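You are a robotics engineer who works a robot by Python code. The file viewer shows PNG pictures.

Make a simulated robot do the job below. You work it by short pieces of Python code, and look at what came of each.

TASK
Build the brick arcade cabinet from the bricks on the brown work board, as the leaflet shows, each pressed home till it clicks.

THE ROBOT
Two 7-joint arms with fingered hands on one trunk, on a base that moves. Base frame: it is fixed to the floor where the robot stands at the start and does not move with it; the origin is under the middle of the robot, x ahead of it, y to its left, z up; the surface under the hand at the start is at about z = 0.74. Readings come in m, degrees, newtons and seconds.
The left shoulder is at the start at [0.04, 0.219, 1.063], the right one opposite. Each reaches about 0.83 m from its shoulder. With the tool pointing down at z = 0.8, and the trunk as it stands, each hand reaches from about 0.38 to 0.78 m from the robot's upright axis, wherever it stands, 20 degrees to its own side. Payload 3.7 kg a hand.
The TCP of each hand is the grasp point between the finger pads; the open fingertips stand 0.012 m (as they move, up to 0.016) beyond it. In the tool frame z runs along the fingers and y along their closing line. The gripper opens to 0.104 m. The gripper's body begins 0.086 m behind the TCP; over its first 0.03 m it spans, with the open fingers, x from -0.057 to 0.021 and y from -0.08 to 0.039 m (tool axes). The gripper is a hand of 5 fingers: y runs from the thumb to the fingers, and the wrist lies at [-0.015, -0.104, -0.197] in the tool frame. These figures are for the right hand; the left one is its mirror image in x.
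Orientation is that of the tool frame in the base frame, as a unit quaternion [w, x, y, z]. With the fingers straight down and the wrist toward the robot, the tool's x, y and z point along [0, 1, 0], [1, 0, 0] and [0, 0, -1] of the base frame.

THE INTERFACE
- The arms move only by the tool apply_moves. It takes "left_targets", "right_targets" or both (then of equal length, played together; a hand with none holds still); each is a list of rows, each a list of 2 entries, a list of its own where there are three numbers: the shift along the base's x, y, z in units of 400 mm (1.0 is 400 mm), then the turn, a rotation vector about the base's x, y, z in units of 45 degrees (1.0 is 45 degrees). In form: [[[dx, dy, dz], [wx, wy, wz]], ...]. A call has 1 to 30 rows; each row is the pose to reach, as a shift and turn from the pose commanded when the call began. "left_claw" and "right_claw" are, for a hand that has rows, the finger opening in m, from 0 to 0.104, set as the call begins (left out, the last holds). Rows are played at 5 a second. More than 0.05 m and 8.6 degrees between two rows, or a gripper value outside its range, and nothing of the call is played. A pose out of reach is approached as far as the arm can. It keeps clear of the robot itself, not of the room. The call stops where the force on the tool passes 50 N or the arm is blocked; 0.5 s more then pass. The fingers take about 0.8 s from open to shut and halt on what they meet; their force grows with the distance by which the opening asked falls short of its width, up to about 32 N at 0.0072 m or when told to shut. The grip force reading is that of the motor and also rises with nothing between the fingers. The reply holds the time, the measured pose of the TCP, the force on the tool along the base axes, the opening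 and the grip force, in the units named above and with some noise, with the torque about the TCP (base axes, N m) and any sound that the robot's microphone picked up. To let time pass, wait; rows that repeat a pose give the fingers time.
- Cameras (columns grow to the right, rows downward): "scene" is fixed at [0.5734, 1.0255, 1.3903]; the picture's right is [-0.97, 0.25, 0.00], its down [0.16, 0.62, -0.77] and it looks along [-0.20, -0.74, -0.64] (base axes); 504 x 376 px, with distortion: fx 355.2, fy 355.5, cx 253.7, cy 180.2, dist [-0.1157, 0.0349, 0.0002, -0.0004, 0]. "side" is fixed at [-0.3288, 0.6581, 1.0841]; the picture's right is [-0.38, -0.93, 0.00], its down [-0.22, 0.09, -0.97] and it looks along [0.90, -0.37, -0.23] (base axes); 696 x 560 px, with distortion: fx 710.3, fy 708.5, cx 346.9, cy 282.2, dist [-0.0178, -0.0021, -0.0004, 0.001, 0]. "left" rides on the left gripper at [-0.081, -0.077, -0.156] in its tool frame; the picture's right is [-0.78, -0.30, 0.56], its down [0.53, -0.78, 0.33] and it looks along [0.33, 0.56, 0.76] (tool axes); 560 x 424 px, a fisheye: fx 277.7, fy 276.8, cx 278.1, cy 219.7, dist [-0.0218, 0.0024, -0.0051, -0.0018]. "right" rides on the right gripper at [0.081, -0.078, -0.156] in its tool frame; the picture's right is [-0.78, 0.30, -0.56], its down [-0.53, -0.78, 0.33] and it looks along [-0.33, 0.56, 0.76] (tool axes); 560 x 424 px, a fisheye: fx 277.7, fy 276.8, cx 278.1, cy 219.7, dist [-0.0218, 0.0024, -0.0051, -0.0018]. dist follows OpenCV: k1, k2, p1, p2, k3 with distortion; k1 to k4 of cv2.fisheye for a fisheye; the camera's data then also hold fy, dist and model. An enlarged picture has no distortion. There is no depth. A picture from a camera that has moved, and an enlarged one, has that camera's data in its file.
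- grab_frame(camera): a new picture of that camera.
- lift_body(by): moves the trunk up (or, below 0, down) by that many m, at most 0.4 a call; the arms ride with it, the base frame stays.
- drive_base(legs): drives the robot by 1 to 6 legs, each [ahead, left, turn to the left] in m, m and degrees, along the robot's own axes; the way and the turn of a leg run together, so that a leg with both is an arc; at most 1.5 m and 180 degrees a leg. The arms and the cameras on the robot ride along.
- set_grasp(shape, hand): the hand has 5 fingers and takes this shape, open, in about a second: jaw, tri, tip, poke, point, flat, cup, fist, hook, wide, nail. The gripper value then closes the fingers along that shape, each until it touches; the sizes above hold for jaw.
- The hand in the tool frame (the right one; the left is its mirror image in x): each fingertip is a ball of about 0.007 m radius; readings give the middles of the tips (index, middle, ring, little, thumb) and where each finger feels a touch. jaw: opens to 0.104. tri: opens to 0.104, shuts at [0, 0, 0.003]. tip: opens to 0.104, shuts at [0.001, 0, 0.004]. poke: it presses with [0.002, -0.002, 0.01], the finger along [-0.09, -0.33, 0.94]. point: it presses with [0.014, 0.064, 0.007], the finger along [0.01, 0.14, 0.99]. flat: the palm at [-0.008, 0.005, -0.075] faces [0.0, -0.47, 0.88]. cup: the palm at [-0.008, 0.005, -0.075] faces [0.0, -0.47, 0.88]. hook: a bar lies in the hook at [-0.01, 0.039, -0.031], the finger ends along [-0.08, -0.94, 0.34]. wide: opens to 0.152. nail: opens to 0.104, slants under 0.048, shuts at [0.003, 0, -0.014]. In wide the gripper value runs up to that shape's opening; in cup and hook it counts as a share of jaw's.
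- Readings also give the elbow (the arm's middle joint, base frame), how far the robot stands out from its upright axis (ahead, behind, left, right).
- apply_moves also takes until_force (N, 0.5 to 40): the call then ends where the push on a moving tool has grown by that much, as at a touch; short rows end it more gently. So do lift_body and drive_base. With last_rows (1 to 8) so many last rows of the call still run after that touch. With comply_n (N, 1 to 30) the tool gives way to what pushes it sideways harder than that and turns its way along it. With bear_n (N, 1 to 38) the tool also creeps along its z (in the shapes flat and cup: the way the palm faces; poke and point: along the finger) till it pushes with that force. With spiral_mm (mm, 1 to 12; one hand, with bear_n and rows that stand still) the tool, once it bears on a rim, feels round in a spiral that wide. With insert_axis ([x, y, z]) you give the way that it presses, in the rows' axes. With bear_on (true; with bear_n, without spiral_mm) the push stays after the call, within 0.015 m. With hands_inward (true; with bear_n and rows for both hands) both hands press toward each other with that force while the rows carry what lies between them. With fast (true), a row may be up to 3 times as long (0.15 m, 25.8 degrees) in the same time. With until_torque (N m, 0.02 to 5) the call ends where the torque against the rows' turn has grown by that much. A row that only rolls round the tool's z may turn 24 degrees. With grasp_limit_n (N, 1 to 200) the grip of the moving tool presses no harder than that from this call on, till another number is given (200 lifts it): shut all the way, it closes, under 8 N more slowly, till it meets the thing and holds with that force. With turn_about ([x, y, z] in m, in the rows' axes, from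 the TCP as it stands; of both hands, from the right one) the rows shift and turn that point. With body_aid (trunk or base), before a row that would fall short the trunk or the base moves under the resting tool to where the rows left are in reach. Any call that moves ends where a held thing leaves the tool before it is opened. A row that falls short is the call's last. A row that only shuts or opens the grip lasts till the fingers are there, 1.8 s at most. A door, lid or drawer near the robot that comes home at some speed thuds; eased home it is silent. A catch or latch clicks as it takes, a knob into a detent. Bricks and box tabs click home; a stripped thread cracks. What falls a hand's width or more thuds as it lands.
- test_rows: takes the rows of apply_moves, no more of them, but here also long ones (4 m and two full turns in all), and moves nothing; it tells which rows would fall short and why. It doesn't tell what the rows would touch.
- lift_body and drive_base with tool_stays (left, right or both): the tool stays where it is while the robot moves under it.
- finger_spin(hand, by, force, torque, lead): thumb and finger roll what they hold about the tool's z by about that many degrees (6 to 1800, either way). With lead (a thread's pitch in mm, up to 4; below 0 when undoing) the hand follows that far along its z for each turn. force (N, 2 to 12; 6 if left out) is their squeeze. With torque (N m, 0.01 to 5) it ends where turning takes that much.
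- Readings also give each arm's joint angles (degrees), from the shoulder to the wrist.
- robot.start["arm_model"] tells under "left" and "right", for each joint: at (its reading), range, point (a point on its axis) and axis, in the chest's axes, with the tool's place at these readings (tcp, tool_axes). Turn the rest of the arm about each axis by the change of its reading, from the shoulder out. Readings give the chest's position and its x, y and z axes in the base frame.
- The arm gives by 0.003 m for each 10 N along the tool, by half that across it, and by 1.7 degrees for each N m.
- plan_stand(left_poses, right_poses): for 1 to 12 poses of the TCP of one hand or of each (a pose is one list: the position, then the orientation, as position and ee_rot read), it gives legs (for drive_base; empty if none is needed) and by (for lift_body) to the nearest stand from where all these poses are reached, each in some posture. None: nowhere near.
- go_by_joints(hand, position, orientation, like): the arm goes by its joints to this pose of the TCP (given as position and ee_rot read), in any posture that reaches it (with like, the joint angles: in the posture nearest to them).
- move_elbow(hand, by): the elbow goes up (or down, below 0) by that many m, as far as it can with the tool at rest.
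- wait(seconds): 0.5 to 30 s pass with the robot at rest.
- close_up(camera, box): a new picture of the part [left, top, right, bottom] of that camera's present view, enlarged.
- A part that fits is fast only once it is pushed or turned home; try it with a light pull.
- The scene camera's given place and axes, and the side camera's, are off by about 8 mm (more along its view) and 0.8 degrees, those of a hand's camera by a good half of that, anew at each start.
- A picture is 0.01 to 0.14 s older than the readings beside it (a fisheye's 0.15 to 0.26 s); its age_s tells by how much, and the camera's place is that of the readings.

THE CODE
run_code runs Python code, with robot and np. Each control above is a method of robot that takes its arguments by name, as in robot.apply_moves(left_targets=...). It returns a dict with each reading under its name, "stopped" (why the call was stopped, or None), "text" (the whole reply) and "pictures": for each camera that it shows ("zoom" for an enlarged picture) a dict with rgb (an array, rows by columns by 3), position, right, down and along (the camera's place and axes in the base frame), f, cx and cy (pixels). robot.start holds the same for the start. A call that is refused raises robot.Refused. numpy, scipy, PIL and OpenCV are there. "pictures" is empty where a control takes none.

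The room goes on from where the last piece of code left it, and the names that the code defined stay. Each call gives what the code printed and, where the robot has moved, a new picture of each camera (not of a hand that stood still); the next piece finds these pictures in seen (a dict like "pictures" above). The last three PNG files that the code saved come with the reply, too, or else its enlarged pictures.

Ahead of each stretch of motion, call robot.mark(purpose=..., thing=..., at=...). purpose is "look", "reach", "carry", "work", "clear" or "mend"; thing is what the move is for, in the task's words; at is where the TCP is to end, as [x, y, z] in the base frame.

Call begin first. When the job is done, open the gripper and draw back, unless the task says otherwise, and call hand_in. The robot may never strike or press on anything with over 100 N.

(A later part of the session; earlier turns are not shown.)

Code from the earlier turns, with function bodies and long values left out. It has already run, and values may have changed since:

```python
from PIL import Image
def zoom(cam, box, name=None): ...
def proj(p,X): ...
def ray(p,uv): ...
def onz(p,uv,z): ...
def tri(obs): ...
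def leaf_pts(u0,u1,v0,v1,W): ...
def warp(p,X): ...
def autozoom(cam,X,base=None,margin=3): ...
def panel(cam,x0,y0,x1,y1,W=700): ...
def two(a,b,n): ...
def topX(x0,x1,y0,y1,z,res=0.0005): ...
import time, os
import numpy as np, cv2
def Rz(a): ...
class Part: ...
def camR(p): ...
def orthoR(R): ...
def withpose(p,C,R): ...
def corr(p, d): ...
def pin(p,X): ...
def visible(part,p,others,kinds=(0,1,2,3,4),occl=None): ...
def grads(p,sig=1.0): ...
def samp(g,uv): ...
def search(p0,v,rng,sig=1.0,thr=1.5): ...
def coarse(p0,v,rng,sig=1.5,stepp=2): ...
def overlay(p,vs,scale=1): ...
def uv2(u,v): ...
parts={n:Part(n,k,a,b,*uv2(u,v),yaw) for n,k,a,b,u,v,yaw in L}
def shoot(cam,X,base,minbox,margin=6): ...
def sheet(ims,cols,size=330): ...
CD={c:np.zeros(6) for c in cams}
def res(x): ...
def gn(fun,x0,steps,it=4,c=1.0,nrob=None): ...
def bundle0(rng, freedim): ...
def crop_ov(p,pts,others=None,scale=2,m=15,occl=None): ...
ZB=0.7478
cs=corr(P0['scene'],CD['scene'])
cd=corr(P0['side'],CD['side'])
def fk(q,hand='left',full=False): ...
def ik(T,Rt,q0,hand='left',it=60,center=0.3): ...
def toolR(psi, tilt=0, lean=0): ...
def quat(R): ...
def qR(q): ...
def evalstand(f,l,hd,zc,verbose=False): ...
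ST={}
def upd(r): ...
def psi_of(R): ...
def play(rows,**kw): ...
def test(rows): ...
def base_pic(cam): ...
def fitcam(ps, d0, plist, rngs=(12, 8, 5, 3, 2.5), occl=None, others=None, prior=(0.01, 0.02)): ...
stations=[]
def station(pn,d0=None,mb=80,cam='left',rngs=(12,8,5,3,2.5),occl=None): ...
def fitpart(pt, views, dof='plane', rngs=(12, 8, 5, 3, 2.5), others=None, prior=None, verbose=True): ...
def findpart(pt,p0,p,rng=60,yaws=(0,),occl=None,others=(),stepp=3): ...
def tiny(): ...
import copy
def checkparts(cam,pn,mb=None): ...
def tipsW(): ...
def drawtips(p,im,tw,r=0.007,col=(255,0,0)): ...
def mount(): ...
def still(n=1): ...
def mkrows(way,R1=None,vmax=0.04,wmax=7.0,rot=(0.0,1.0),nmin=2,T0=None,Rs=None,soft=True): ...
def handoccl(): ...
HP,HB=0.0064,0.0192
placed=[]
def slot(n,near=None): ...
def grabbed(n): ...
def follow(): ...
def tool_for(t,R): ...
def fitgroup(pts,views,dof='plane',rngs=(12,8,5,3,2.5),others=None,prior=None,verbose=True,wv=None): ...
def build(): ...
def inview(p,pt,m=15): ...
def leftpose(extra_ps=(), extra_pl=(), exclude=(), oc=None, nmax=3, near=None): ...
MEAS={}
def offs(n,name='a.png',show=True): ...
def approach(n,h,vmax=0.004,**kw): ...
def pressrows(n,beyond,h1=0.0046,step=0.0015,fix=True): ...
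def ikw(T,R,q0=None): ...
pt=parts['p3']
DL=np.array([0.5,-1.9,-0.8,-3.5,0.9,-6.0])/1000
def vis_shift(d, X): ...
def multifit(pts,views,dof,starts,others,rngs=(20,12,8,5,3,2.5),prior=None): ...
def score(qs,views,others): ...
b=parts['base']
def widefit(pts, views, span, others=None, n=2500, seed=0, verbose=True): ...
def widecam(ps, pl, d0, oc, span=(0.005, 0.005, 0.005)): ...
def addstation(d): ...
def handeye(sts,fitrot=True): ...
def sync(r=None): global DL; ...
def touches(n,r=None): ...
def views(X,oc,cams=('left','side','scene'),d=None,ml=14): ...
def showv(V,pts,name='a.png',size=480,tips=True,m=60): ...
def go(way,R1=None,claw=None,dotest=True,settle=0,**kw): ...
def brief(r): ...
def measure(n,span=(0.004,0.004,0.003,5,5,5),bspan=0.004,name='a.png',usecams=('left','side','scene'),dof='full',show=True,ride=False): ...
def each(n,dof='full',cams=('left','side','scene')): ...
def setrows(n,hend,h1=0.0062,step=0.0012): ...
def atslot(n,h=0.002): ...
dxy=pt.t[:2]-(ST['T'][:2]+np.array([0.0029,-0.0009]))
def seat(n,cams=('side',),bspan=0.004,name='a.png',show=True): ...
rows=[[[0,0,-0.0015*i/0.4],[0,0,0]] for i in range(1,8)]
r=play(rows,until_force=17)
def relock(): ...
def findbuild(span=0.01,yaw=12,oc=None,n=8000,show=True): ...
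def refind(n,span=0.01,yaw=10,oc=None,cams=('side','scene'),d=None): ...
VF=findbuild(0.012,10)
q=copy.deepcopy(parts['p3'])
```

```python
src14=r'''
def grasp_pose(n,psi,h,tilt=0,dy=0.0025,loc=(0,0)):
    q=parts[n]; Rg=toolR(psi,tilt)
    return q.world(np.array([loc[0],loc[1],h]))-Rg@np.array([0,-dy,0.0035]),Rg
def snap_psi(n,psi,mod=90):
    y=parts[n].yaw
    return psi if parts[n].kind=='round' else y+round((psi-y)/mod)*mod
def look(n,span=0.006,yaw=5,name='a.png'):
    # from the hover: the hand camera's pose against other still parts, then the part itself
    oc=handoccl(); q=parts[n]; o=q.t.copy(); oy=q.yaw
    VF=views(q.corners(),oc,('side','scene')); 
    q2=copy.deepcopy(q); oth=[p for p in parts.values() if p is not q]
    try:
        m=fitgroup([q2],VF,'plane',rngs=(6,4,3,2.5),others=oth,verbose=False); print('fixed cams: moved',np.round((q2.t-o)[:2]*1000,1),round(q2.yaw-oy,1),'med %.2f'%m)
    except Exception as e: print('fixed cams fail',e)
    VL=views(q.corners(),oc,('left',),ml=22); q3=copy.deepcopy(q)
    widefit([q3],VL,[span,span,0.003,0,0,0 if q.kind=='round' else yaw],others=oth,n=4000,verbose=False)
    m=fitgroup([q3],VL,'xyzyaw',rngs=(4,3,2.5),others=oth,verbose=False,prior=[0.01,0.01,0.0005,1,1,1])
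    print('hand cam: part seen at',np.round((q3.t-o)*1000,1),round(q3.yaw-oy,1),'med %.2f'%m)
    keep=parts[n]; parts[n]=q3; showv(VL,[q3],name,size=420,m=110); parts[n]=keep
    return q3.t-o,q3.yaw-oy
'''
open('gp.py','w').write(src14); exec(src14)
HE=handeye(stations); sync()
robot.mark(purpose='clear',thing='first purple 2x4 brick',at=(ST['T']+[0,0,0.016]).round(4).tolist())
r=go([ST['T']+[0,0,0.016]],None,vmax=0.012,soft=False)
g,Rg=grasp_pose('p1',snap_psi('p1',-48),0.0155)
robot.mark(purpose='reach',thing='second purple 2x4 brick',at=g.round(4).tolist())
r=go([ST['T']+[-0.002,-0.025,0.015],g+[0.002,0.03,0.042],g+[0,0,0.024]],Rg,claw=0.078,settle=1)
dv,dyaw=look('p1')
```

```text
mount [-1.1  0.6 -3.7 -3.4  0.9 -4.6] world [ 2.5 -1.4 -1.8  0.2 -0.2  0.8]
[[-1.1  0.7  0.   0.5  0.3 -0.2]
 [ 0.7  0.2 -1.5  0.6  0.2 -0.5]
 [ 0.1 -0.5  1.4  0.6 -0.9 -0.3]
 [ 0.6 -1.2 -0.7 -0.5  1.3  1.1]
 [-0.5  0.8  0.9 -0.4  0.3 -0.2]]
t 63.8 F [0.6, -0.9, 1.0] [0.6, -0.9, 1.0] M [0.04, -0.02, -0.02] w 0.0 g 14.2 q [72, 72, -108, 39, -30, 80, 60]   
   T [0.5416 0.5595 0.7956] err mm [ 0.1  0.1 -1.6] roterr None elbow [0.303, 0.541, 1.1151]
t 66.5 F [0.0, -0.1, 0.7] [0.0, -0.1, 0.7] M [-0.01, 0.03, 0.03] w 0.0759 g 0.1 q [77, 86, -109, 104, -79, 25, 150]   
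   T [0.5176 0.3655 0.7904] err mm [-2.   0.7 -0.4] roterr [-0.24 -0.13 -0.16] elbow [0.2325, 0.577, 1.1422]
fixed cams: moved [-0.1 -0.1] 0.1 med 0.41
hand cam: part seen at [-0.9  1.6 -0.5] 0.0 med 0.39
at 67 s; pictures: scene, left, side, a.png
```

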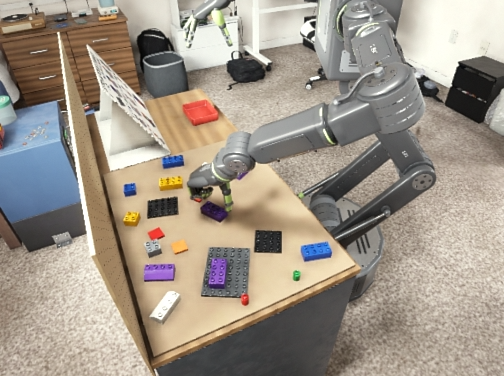

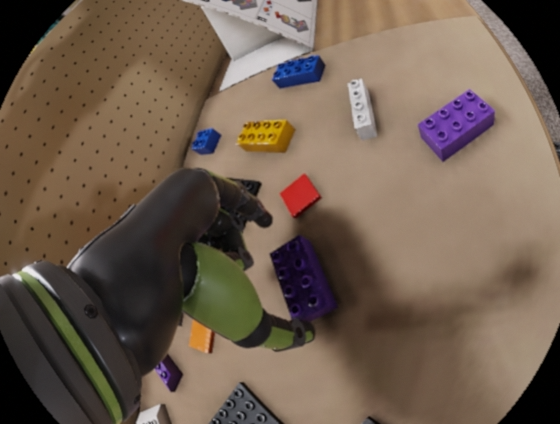

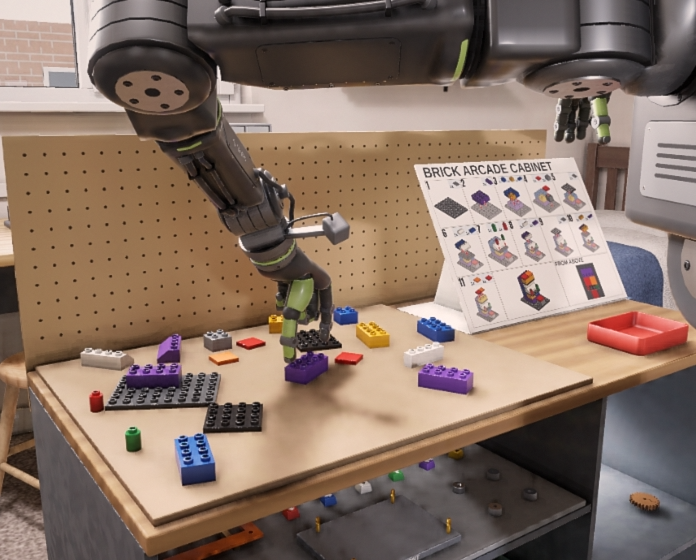

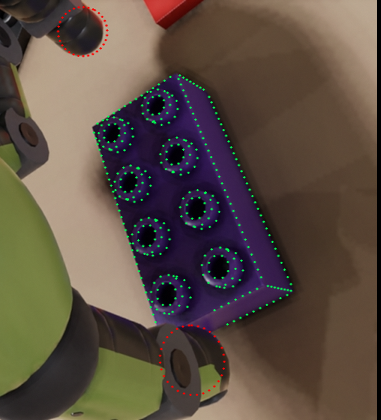

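```python
tw=tipsW()[[0,4]]-dv
zs_=shoot('side',tw,cd,70,18); zc_=shoot('scene',tw,cs,50,10); zl=shoot('left',tw[:1]+dv,corr(ST['pic'],DL),50,10)
Image.fromarray(sheet([drawtips(corr(zs_,CD['side']),zs_['rgb'].copy(),tw),drawtips(corr(zc_,CD['scene']),zc_['rgb'].copy(),tw),drawtips(corr(zl,DL),zl['rgb'].copy(),tw+dv)],3,560)[:470]).save('a.png'); print(ST['left_fingertips'])
```

```text
[[-0.0003, 0.0455, 0.0041], [0.0091, -0.0044, -0.0458], [0.0254, -0.0072, -0.0552], [0.0363, -0.0077, -0.0617], [0.0, -0.0466, 0.003]]
at 67 s; pictures: a.png
```

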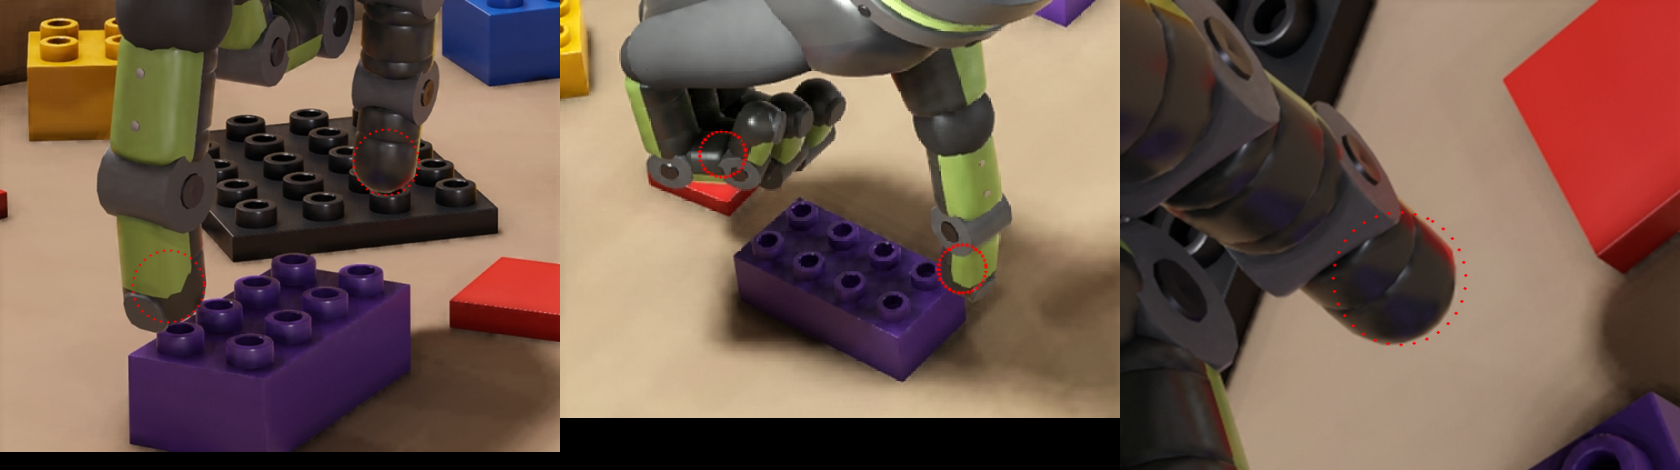

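```python
src15=r'''
def pick(n,g,Rg,force,rows=3):
    r=go([g+[0,0,0.008],g],Rg,vmax=0.008)
    r=play(still(rows),left_claw=0.0,grasp_limit_n=force); sync(r)
    k=0
    while r['left_gripper_force']<0.7*force and k<3:
        r=upd(robot.wait(seconds=0.5)); brief(r); sync(); k+=1
    print(r['left_fingertips'][0],r['left_fingertips'][4])
    return r
def infit(n,dv,name='a.png',span=(0.005,0.005,0.002,3,3,6)):
    # the held part as the hand camera sees it (in the hand's own frame)
    oc=handoccl(); q=parts[n]; q.t=q.t+dv; V=views(q.corners(),oc,('left',),ml=20)
    widefit([q],V,span if q.kind!='round' else list(span[:5])+[0],n=4000,verbose=False); fitgroup([q],V,'full',rngs=(4,3,2.5),prior=[0.002,0.002,0.0005,0.02,0.02,0.1]); touches(n); grabbed(n)
    showv(V,[q],name,size=420,m=110)
def place_pose(n,psi):
    near=Rz(np.radians(psi-psi_of(ST['R'])))@parts[n].R
    t,R=slot(n,near=near); return tool_for(t,R)
'''
open('pk.py','w').write(src15); exec(src15)
g,Rg=grasp_pose('p1',snap_psi('p1',-48),0.015); g=g+dv
r=pick('p1',g,Rg,18); infit('p1',dv,'b.png')
Tt,Rt=place_pose('p1',-103); print(Tt,psi_of(Rt),ikw(Tt,Rt))
```

```text
t 67.8 F [0.2, -0.1, 0.1] [0.2, -0.1, 0.1] M [-0.01, 0.02, -0.03] w 0.0759 g 0.0 q [74, 84, -110, 101, -77, 21, 148]   
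   T [0.5208 0.3662 0.7668] err mm [ 2.1 -0.1  1. ] roterr [ 0.27 -0.2  -0.17] elbow [0.2463, 0.5747, 1.1368]
t 69.5 F [-0.41, -0.37, 2.66] [0.7, -1.2, 13.6] M [0.17, 0.12, 0.0] w 0.0501 g 17.6 q [75, 84, -109, 101, -78, 22, 148]   [('left_touch', [[-0.0003, 0.0319, 0.0049], None, None, None, [-0.0001, -0.0314, 0.0049]])]
[-0.0006, 0.0319, 0.0039] [0.0005, -0.0319, 0.0025]
p1 [0.5211 0.3646 0.7498] yaw -48.44 tilt [0.8 1. ] fit [(281, 0.64)]
tips in part frame mm [[31.9, -0.6, 17.6], [-31.9, 0.0, 19.2]] touch [[31.9, -0.3, 16.6], [-31.4, -0.5, 16.8]]
[0.50916648 0.56813883 0.77583115] -102.41548875252977 (np.float64(0.0), [51, 68, -70, 32, -54, 93, 47], [0.3, 0.53, 1.07], [0.54, 0.67, 0.97])
at 70 s; pictures: scene, left, side, b.png
```

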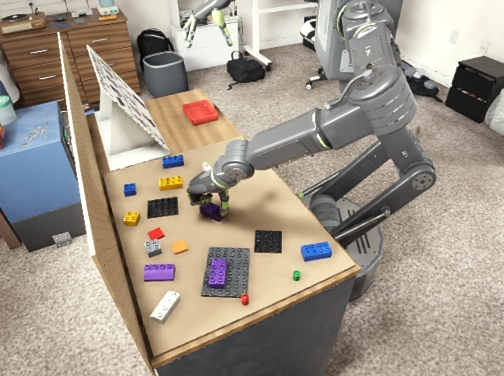

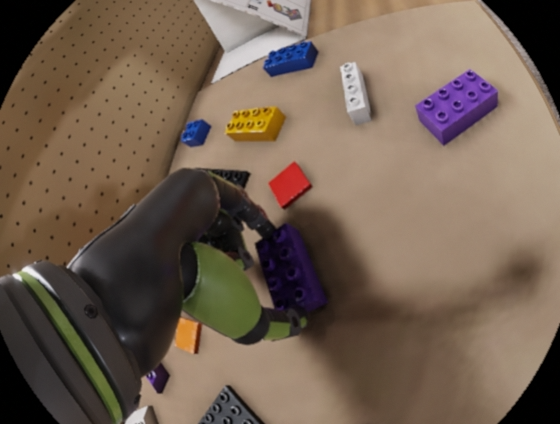

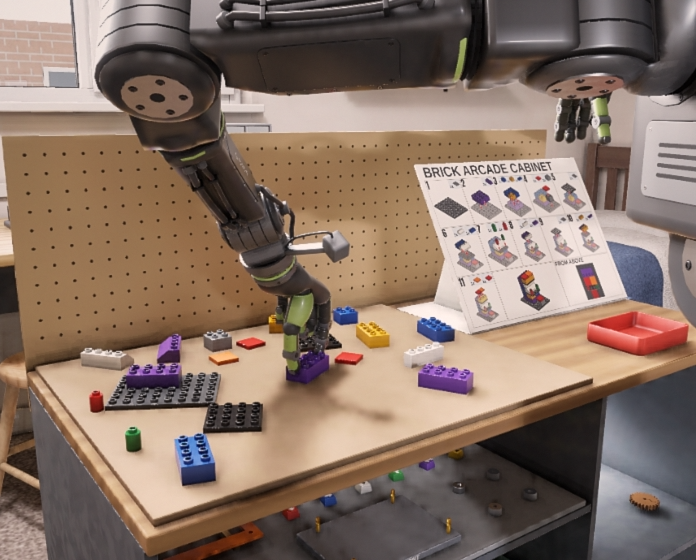

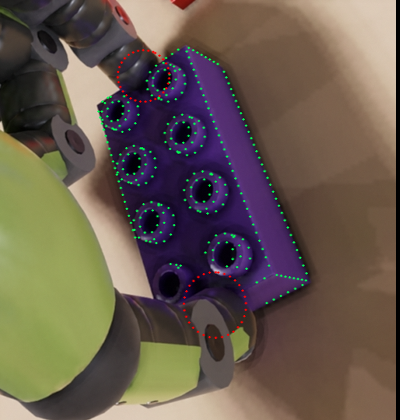

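```python
robot.mark(purpose='carry',thing='second purple 2x4 brick',at=Tt.round(4).tolist())
T0=ST['T'].copy(); H=Tt+[0,0,0.012]+[-0.003,0,0]
r=go([T0+[0,0.003,0.02],T0+[-0.008,0.05,0.035],H+[-0.004,-0.04,0.018],H+[-0.001,-0.002,0.009],H],Rt,rot=(0.1,0.85),settle=1); follow()
e,er=measure('p1',span=(0.004,0.004,0.005,6,6,5),usecams=('left','side')); touches('p1')
```

```text
t 73.4 F [0.6, -0.4, 3.2] [0.6, -0.4, 3.2] M [0.03, 0.03, 0.0] w 0.0138 g 0.0 q [71, 72, -108, 40, -34, 86, 45]   [('left_touch', [[-0.0046, 0.0089, 0.0099], None, None, None, None])]
   T [0.5049 0.5662 0.7873] err mm [-1.3 -1.9 -0.6] roterr [0.29 0.14 0.49] elbow [0.2989, 0.5422, 1.1149]
base [0.5215 0.5544] yaw 73.30 moved [-0.   5.5] -3.9 med 0.94
left cam shift [ 0.2  0.7 -2.1] med 0.83
p1 [0.5008 0.5626 0.7611] yaw -109.53 tilt [-2.9 -9.3] fit [(139, 0.91), (150, 0.98)]
OFFSET from its place (cols,back,up) mm [ -6.21 -14.06   6.89] turn deg [ 9.83  0.12 -2.8 ]
tips in part frame mm [[-0.4, 2.5, 24.3], [-18.0, 1.1, 22.5]] touch [[1.8, -0.6, 16.6]]
at 73 s; pictures: scene, left, side, a.png
```

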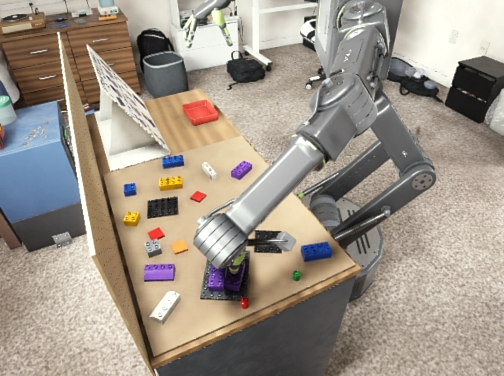

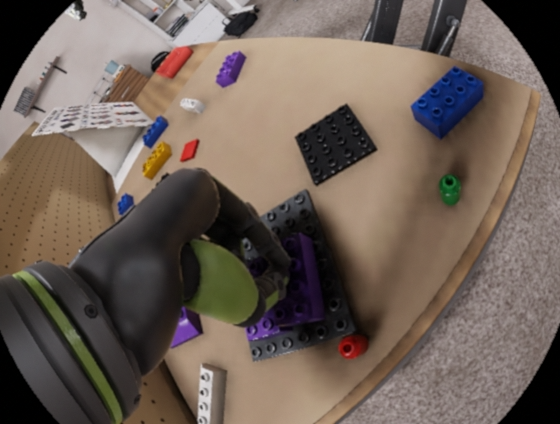

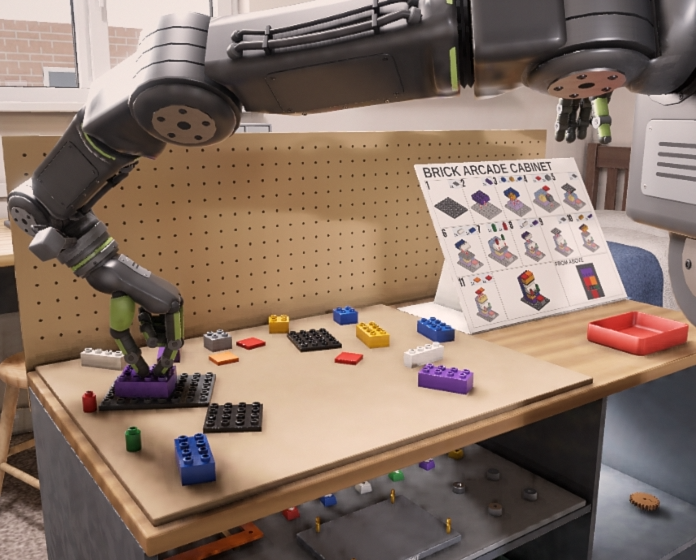

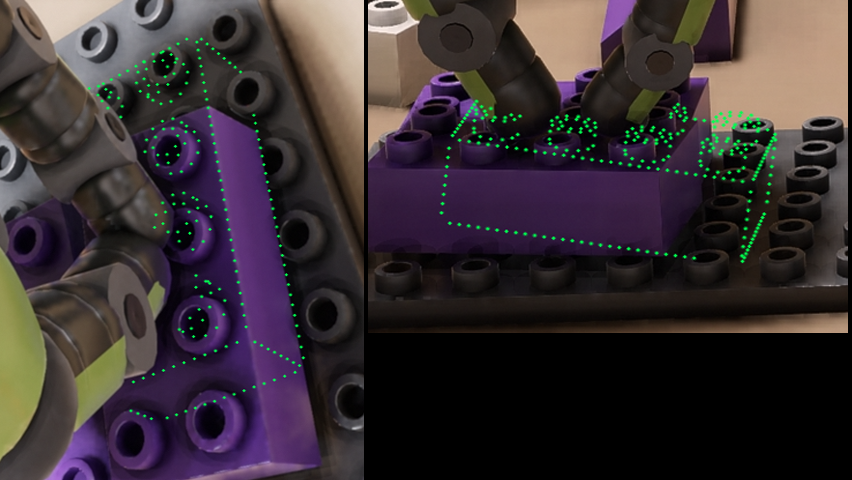

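```python
robot.mark(purpose='mend',thing='second purple 2x4 brick (slipped onto the plate)',at=(ST['T']+[0,0,0.018]).round(4).tolist())
r=go([ST['T']+[0,0,0.016]],None,claw=0.013,vmax=0.012,settle=1)
pt=parts['p1']; pt.t=np.array([0.5,0.578,ZB+HP+0.0044]); pt.R=Rz(np.radians(-108))
findbuild(0.012,8,show=False)
oc=handoccl(); bd=build(); cor=np.vstack([q.corners() for q in bd]); zb=shoot('left',cor,corr(ST['pic'],DL),90,8)
d=widecam([zb],[bd],DL,oc,span=(0.004,0.004,0.004)); d,med,k=fitcam([zb],d,[bd],(4,3,2.5),occl=oc,prior=(0.0007,0.0012)); print((d-DL)*1000,med)
V=views(pt.corners(),oc,d=d,ml=30)
widefit([pt],V,[0.01,0.01,0.002,2,2,10],n=10000); fitgroup([pt],V,'full',rngs=(4,3,2.5)); offs('p1',show=False)
showv(V,[pt],tips=False,m=100); refind('rred')
```

```text
t 74.8 F [0.3, 0.3, 0.3] [0.3, 0.3, 0.3] M [-0.03, -0.04, 0.03] w 0.0138 g 0.1 q [73, 74, -108, 42, -36, 86, 47]   
   T [0.5043 0.5699 0.7985] err mm [-0.6  3.7 -4.8] roterr None elbow [0.2916, 0.5475, 1.1209]
base [0.5222 0.5567] yaw 73.19 moved [0.7 2.3] -0.1 med 0.36
[-2.00261316 -0.20856475 -0.39031595  0.25043011  0.5707913   0.72274229] 0.766006002387887
wide p1 [ 5.5 -1.6 -0.2] [ 0.2  0.4 -4. ] score 3.33
p1 [0.5058 0.5764 0.7583] yaw -111.43 tilt [ 0.1 -0.4] fit [(178, 0.99), (325, 0.39), (213, 0.45)]
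OFFSET from its place (cols,back,up) mm [-5.36 -1.9   4.14] turn deg [ 0.31  0.19 -4.62]
rred [0.5005 0.6409 0.7478] yaw 0.00 tilt [0. 0.] fit [(77, 0.49), (82, 0.27)]
   moved [2.1 7.6] 0.0
at 75 s; pictures: scene, left, side, a.png
```

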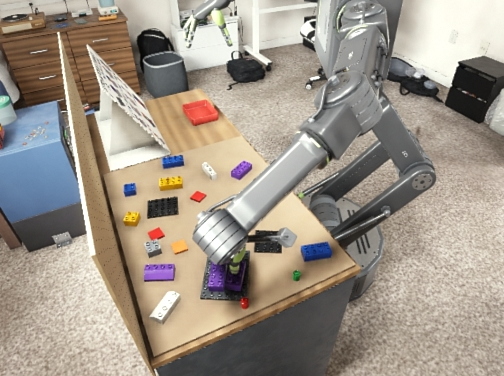

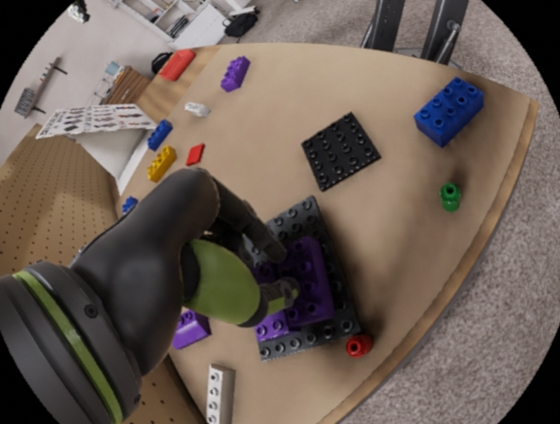

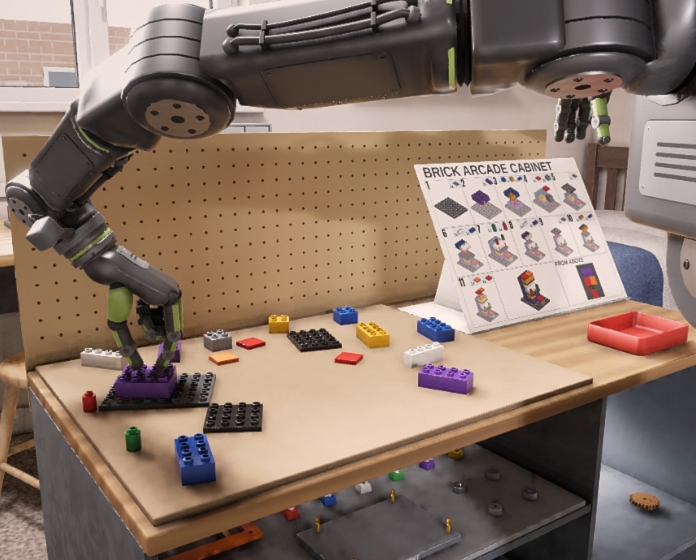

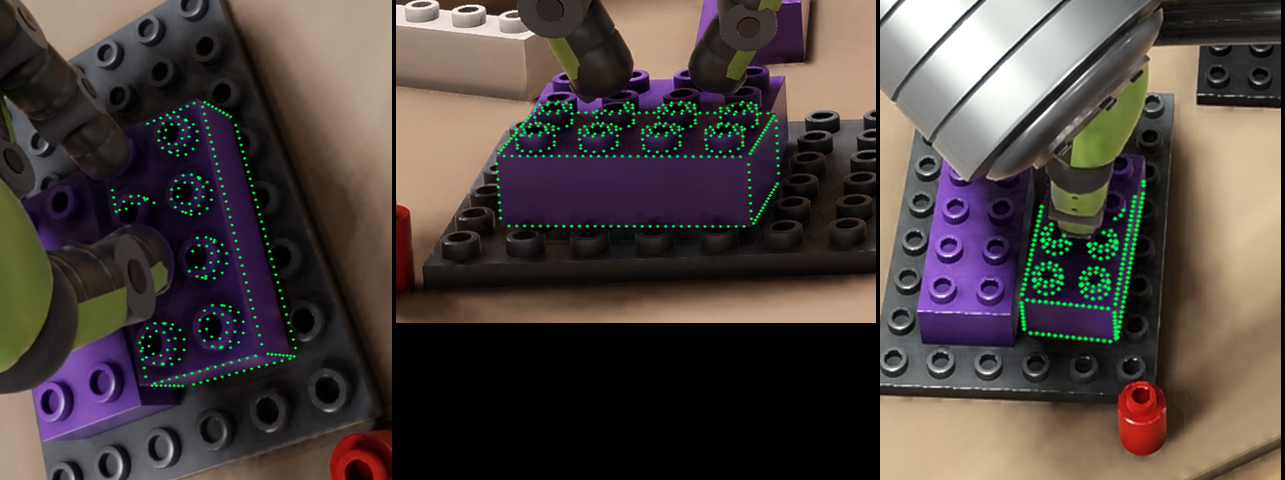

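```python
dv=vis_shift(d,pt.t)-pt.t; print(dv)
g,Rg=grasp_pose('p1',pt.yaw,0.0115,tilt=12,dy=0.001); g=g+dv; print(g,ikw(g,Rg))
robot.mark(purpose='mend',thing='second purple 2x4 brick',at=g.round(4).tolist())
r=go([np.r_[g[:2]+[-0.002,0],ST['T'][2]+0.001]],Rg,claw=0.078,vmax=0.012,settle=1)
dv2,_=look('p1',name='b.png')
```

```text
[-0.00105223  0.00078715 -0.00146822]
[0.5037375  0.57645036 0.7717833 ] (np.float64(0.0), [45, 71, -66, 35, -50, 91, 32], [0.28, 0.54, 1.08], [0.52, 0.68, 0.97])
t 76.3 F [0.1, 0.0, 0.1] [0.1, 0.0, 0.1] M [0.0, 0.01, 0.01] w 0.0784 g 0.0 q [71, 77, -106, 44, -34, 86, 32]   
   T [0.5044 0.5754 0.801 ] err mm [ 2.6 -1.1  1.6] roterr [ 0.06  0.02 -0.08] elbow [0.2752, 0.5591, 1.1212]
fixed cams: moved [-0.  0.] -0.0 med 0.40
hand cam: part seen at [ 0.9 -0.3  1.9] -0.3 med 0.60
at 76 s; pictures: scene, left, side, b.png
```

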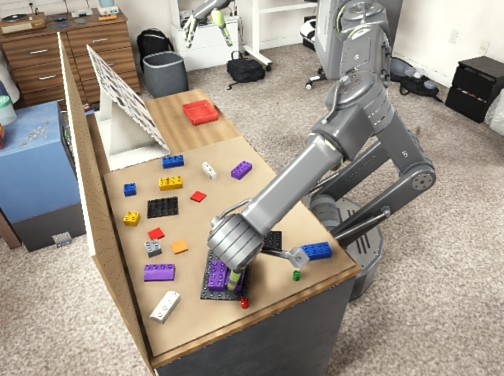

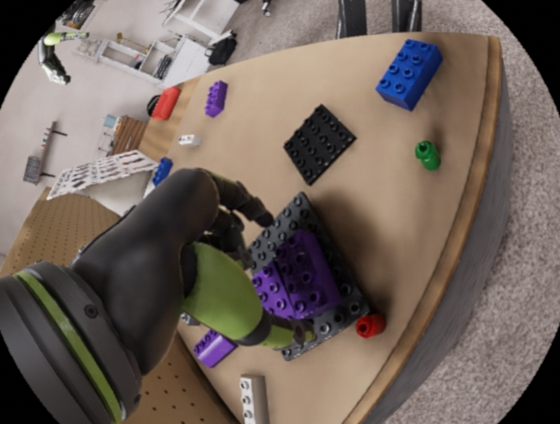

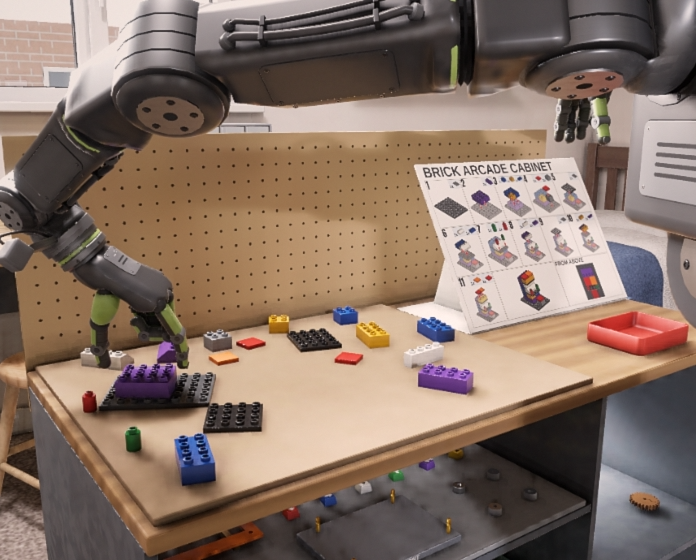

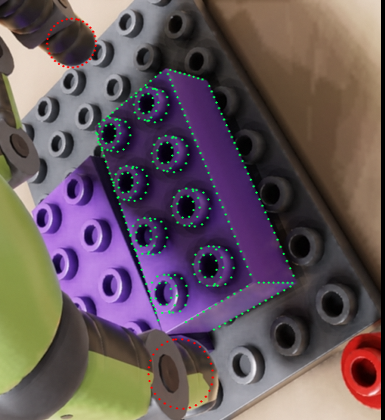

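```python
g,Rg=grasp_pose('p1',pt.yaw,0.0115,tilt=12,dy=0.001); g=g+[0.0003,0,-0.0005]
r=pick('p1',g,Rg,9)
e,er=measure('p1',span=(0.004,0.004,0.002,3,3,5),usecams=('side','scene')); touches('p1')
```

```text
t 77.8 F [0.1, -0.6, 0.0] [0.1, -0.6, 0.0] M [0.0, 0.0, -0.03] w 0.0784 g 0.0 q [65, 74, -106, 39, -30, 85, 28]   
   T [0.5049 0.574  0.7707] err mm [-0.2 -1.6 -2.1] roterr [ 0.07 -0.02 -0.23] elbow [0.2893, 0.551, 1.109]
t 79.5 F [-0.54, 0.05, 1.44] [-1.3, 0.2, 4.4] M [-0.06, 0.07, -0.02] w 0.0574 g 8.2 q [65, 74, -106, 39, -30, 85, 28]   
[0.0004, 0.0329, 0.004] [0.0004, -0.0397, 0.0037]
base [0.5222 0.5567] yaw 73.23 moved [0.1 0. ] 0.0 med 0.35
p1 [0.5068 0.5764 0.7584] yaw -111.54 tilt [ 0.4 -0.2] fit [(312, 0.35), (40, 0.36)]
OFFSET from its place (cols,back,up) mm [-4.41 -1.62  4.17] turn deg [ 0.03  0.44 -4.77]
tips in part frame mm [[36.0, -1.8, 10.3], [-36.6, -1.8, 10.6]] touch []
at 80 s; pictures: scene, left, side, a.png
```

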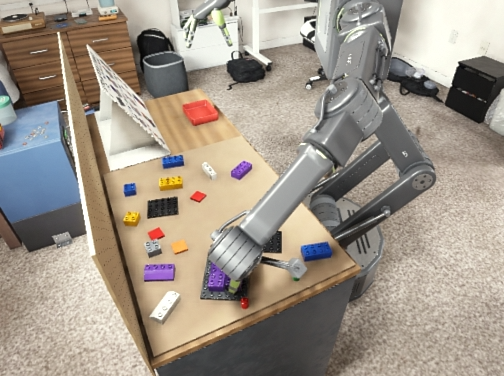

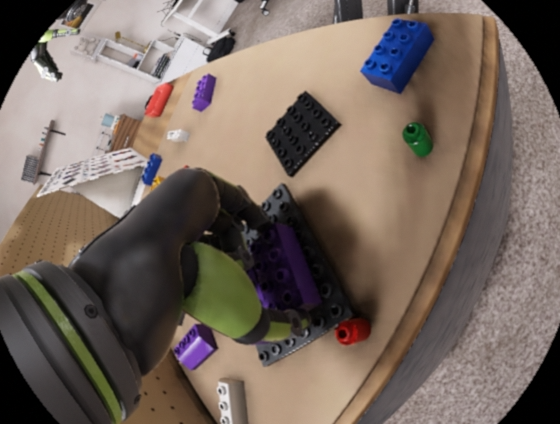

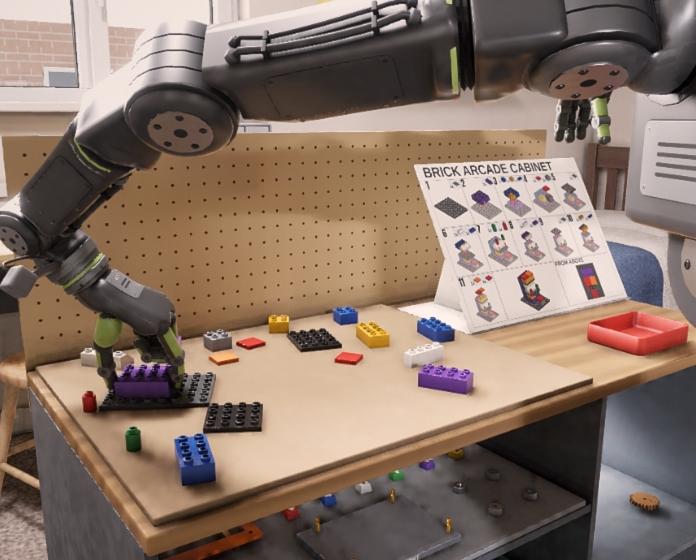

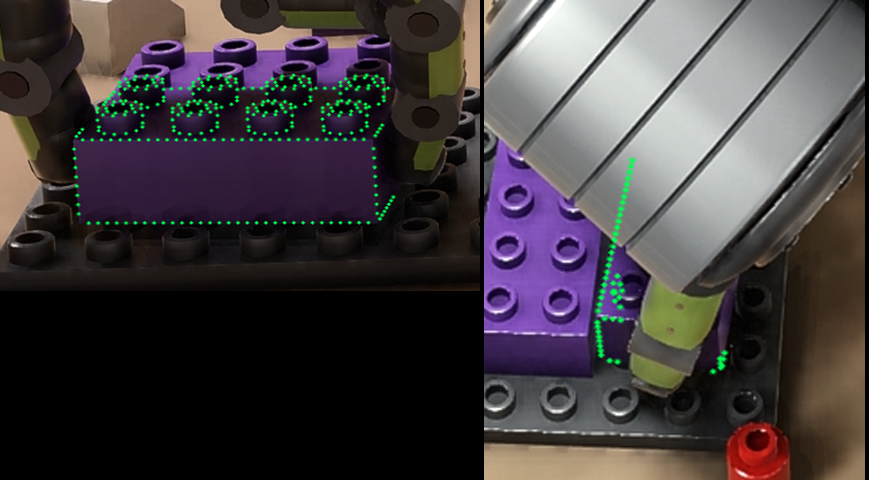

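```python
src16=r'''
def align(n,h,off=(0,0),lift=0.0,settle=1):
    grabbed(n); t,R=slot(n,near=parts[n].R); Rm=parts['base'].R@Rz(-np.pi/2)
    Tt,Rt=tool_for(t+[0,0,h]+Rm@np.array([off[0],off[1],0]),R); T0=ST['T'].copy()
    way=[Tt]
    if lift: way=[np.r_[T0[:2]+0.15*(Tt-T0)[:2],Tt[2]+lift*0.5],Tt]
    elif T0[2]-Tt[2]>0.003: way=[Tt+[0,0,(T0[2]-Tt[2])*0.4],Tt]
    r=go(way,Rt,vmax=0.005,wmax=2.5,rot=(0.2,0.9) if lift else (0,0.7),settle=settle); follow(); return r
'''
open('al.py','w').write(src16); exec(src16)
robot.mark(purpose='carry',thing='second purple 2x4 brick',at=place_pose('p1',-107)[0].round(4).tolist())
align('p1',0.009,off=(-0.0005,0),lift=0.001,settle=2)
e,er=measure('p1',usecams=('left','side')); touches('p1'); each('p1',cams=('left','side'))
```

```text
t 81.2 F [-0.27, -0.31, -0.2] [0.0, 0.3, 1.8] M [0.01, -0.01, 0.03] w 0.0506 g 9.0 q [66, 75, -105, 41, -29, 82, 32]   [('left_touch', [[0.0006, 0.0316, 0.0047], None, None, None, [0.0001, -0.0331, 0.0025]])]
   T [0.5085 0.5753 0.7758] err mm [ 1.2  0.5 -1.5] roterr [-0.07  0.02  0.11] elbow [0.2801, 0.5537, 1.1114]
base [0.5222 0.5567] yaw 73.23 moved [-0. -0.] -0.0 med 0.34
left cam shift [ 0.1 -0.1  0.8] med 0.90
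p1 [0.5129 0.5761 0.7605] yaw -107.22 tilt [ 0.5 -0.1] fit [(173, 0.79), (299, 0.64)]
OFFSET from its place (cols,back,up) mm [ 1.52 -0.13  6.33] turn deg [-0.03  0.56 -0.45]
tips in part frame mm [[34.0, -2.6, 11.1], [-33.4, -3.4, 12.7]] touch [[33.7, -2.3, 10.8], [-31.0, -3.8, 12.8]]
left 0.216 p1 [0.512  0.5756 0.7619] yaw -108.81 tilt [0.7 2. ] fit [(186, 0.93)]
side 0.047 p1 [0.5129 0.5762 0.7608] yaw -106.65 tilt [-0.3 -0.2] fit [(296, 0.39)]
at 81 s; pictures: scene, left, side, a.png
```

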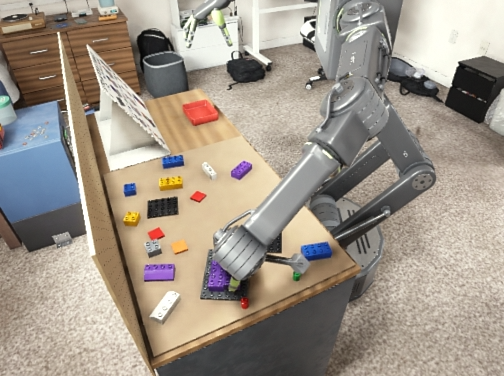

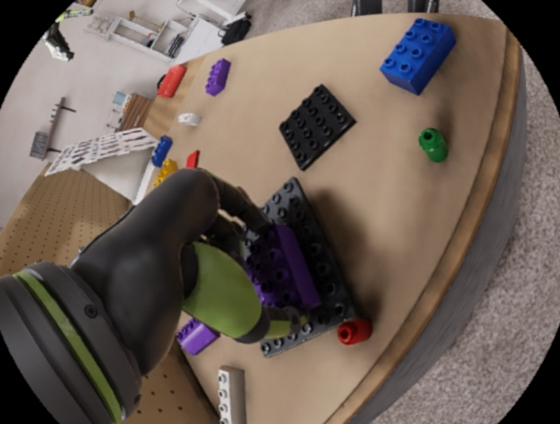

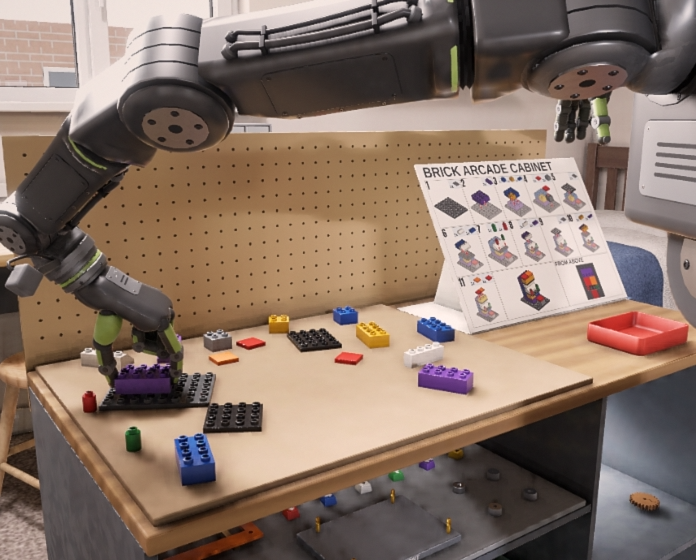

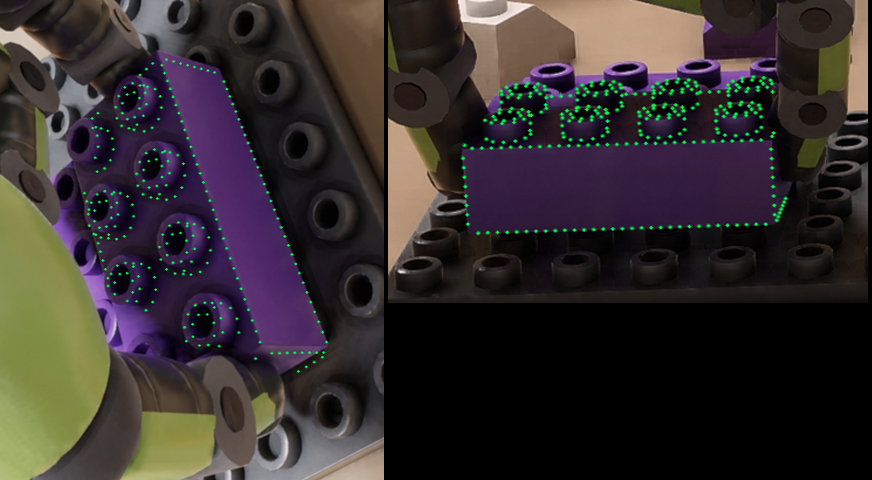

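```python
oc=handoccl(); bd=build(); cor=np.vstack([q.corners() for q in bd]); bp=corr(ST['pic'],DL)
zb=shoot('left',cor,bp,90,4)
tg=[parts['k44'],parts['rred'],parts['blueB']]; ps=[shoot('left',q.corners(),bp,70,12) for q in tg]
d2,med,k=fitcam(ps,DL,[[q] for q in tg],(15,10,6,4,3),occl=oc,prior=(0.001,0.0015)); print((d2-DL)*1000,med,k,(MEAS['d']-DL)*1000)
d3,med,k=fitcam([zb]+ps,d2,[bd]+[[q] for q in tg],(4,3,2.5),occl=oc,prior=(0.001,0.0015)); print((d3-DL)*1000,med,k)
ims=[overlay(zb,[visible(q,corr(zb,dd),parts.values(),occl=oc,kinds=(0,1,4)) for q in bd]) for dd in(MEAS['d'],d3)]
Image.fromarray(np.hstack([(255*(i/255.)**0.6).astype(np.uint8) for i in ims])).save('a.png')
```

```text
[-0.10304164 -0.8545111  -1.15027189  0.52102069  0.33651131  0.19767416] 0.3816558968408894 1081 [-0.58521827 -0.14798826 -0.45643765  0.89025461  0.72806536  0.42280967]
[-0.1321369  -0.71795959 -1.10529694  0.97508935  0.61972347 -0.15175209] 0.42684889178560376 1629
at 81 s; pictures: a.png
```

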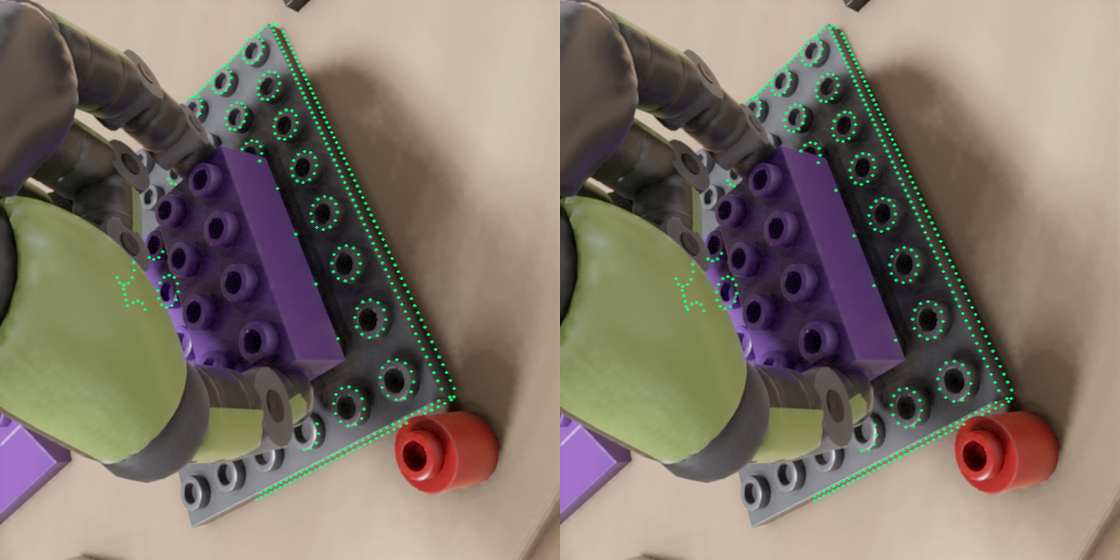

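```python
src17=r'''
def handoccl():
    tp=np.array(ST['left_fingertips']); caps=[]; A=np.array
    th=tp[4]; k1=th+[0,-0.008,-0.022]; k2=A([-0.002,0.5*th[1]-0.028,-0.055])
    caps+=[(th,k1,0.0105),(k1,k2,0.0135),(k2,A([0.0,-0.045,-0.095]),0.022),(k2+[0,0.004,0.006],k2+[0,0.004,-0.02],0.017)]
    for i in range(4):
        t=tp[i]; x=t[0]
        if t[2]>-0.03: k1=t+[0,0.011,-0.017]; k2=A([x,0.45*t[1]+0.024,-0.045]); caps+=[(t+[0,0.003,0],k1,0.0085),(k1,k2,0.0105),(k2,A([x,0.02,-0.09]),0.011)]
        else: z=t[2]+0.022; caps+=[(t,A([x,0.002,z]),0.009),(A([x,0.002,z]),A([x,0.026,z-0.004]),0.0095),(A([x,0.026,z-0.004]),A([x,0.02,-0.08]),0.0105)]
    caps+=[(A([-0.002,0.015,-0.095]),A([0.0,-0.05,-0.13]),0.022),(A([0.03,0.015,-0.095]),A([0.03,-0.05,-0.13]),0.025)]
    T,R=ST['T'].copy(),ST['R'].copy(); W=[(T+R@a,T+R@b,r) for a,b,r in caps]
    wr=T+R@A([0.015,-0.104,-0.197]); el=A(ST['left_elbow']); sh=A(ST['chest position'])+A(ST['chest axes']).T@A([0.039,0.217,0])
    big=[(T+R@A([0.015,-0.05,-0.125]),wr,0.04),(wr,wr+1e-3,0.052),(wr,el,0.05),(el,sh,0.062),(T+R@A([-0.085,-0.083,-0.165]),T+R@A([-0.085,-0.083,-0.166]),0.024)]
    def spheres(W,st):
        pts=[];rad=[]
        for a,b,r in W:
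            for u in np.linspace(0,1,max(2,int(np.linalg.norm(b-a)/st))): pts.append(a+(b-a)*u); rad.append(r)
        return A(pts),A(rad)
    p1,r1=spheres(W,0.004); p2,r2=spheres(big,0.02)
    def oc(X,C):
        far=np.linalg.norm(C-T)>0.35
        pts,rad=(np.vstack([p1,p2]),np.r_[r1,r2]) if far else (p1,r1)
        D=C-X; Ln=np.linalg.norm(D,axis=1); D=D/Ln[:,None]; Q=pts[None]-X[:,None]
        t=np.clip((Q*D[:,None]).sum(2),0.002,Ln[:,None]); return (np.linalg.norm(Q-t[...,None]*D[:,None],axis=2)<rad[None]).any(1)
    return oc
def loose(exclude,oc,nmax=3):
    b=corr(ST['pic'],DL); C=np.asarray(b['position'])
    cand=[pt for n,pt in parts.items() if n not in placed and n!='base' and n not in exclude and inview(b,pt,25) and not oc(pt.corners(),C).any() and ray(b,proj(b,pt.t))@b['along']>0.6]
    cand=sorted(cand,key=lambda q:np.linalg.norm(q.t-ST['T']))[:nmax]
    return [shoot('left',q.corners(),b,70,12) for q in cand],[[q] for q in cand]
def leftfit(zs,bd,exclude,oc):
    ps,pl=loose(exclude,oc); res=[]
    starts=[widecam(zs[:1]+ps,[bd]+pl,DL,oc,span=(0.004,0.004,0.004))]
    if ps: starts.append(fitcam(ps,DL,pl,(15,10,6,4),occl=oc,prior=(0.001,0.0015))[0])
    for d in starts:
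        d,_,_=fitcam(zs[:1]+ps,d,[bd]+pl,(6,4,3),occl=oc,prior=(0.001,0.0015))
        res.append(fitcam(zs,d,[bd]*len(zs),(3,2.5),occl=oc,prior=(0.0003,0.0005)))
    d,med,k=min(res,key=lambda z:z[1]/z[2])
    print('left cam shift',np.round((vis_shift(d,ST['T'])-ST['T'])*-1000,1),'med %.2f n %d'%(med,k))
    return d
def measure(n,span=(0.004,0.004,0.003,5,5,5),bspan=0.004,name='a.png',usecams=('left','side','scene'),dof='full',show=True,ride=False):
    oc=handoccl(); pt=parts[n]; bd=[q for q in build() if q is not pt]; cor=np.vstack([q.corners() for q in bd]+[pt.corners()])
    zs_=shoot('side',cor,cd,116,8); zc_=shoot('scene',cor,cs,84,5)
    VF=[(zs_,corr(zs_,CD['side']),oc),(zc_,corr(zc_,CD['scene']),oc)]
    b=parts['base']; o=b.t.copy(); oR=b.R.copy(); oy=b.yaw
    m=fitgroup(bd,VF,'plane',rngs=(4,3,2.5),verbose=False)
    for sp in (bspan,0.012):
        if m>0.5 or sp==bspan and bspan>0.004:
            widefit(bd,VF,[sp,sp,0,0,0,sp*800],verbose=False,n=2500 if sp<0.006 else 9000); m=fitgroup(bd,VF,'plane',rngs=(4,3,2.5),verbose=False)
    print('base',b.t[:2].round(4),'yaw %.2f'%b.yaw,'moved',np.round((b.t-o)[:2]*1000,1),round(b.yaw-oy,1),'med %.2f'%m)
    if ride: dR=b.R@oR.T; pt.t=b.t+dR@(pt.t-o); pt.R=dR@pt.R
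    V={}
    for c,z in(('side',zs_),('scene',zc_)):
        try: dd=fitcam([z],CD[c],[bd],(3,2.5),occl=oc,prior=(0.0001,0.0001))[0]
        except ValueError: dd=CD[c]
        V[c]=(z,corr(z,dd),oc)
    if 'left' in usecams:
        bp=corr(ST['pic'],DL); zb=shoot('left',cor,bp,90,2); zl=shoot('left',pt.corners(),bp,80,14)
        d=leftfit([zb,zl],bd,(n,),oc); V['left']=(zl,corr(zl,d),oc); MEAS['d']=d
    VV=[V[c] for c in usecams]; res=[]
    for k in range(3):
        q=copy.deepcopy(pt); oth=[p for p in parts.values() if p is not pt]
        if k and span is not None: widefit([q],VV,span if pt.kind!='round' else list(span[:5])+[0],n=4000,verbose=False,seed=k,others=oth)
        fitgroup([q],VV,dof,rngs=(8,6,4,3,2.5) if k else (16,12,8,6,4,3,2.5),prior=[0.003]*3+[0.08]*3,others=oth,verbose=False)
        res.append((score([q],VV,oth),q))
    print('scores',[round(float(z[0]),2) for z in res],end=' '); q=max(res,key=lambda z:z[0])[1]; pt.t,pt.R=q.t,q.R
    fitgroup([pt],VV,dof,rngs=(3,2.5),prior=[0.003]*3+[0.08]*3)
    MEAS.update(V=V,oc=oc)
    if show: showv(VV,[pt],name,tips=False)
    return offs(n,show=False)
'''
open('m3.py','w').write(src17); exec(src17)
follow(); t0=time.time()
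e,er=measure('p1',usecams=('left','side')); touches('p1'); print(time.time()-t0)
```

```text
base [0.5222 0.5567] yaw 73.25 moved [-0.  0.] 0.0 med 0.35
left cam shift [-1.   0.2  0.8] med 0.54 n 974
scores [3.17, 3.4, 3.36] p1 [0.5117 0.5749 0.7611] yaw -107.46 tilt [-0.2  0.3] fit [(253, 0.5), (254, 0.89)]
OFFSET from its place (cols,back,up) mm [ 0.74 -1.67  6.95] turn deg [-0.26 -0.32 -0.71]
tips in part frame mm [[32.5, -1.5, 10.4], [-34.9, -2.5, 12.2]] touch [[32.2, -1.2, 10.1], [-32.5, -2.9, 12.3]]
25.26307439804077
at 81 s; pictures: a.png
```

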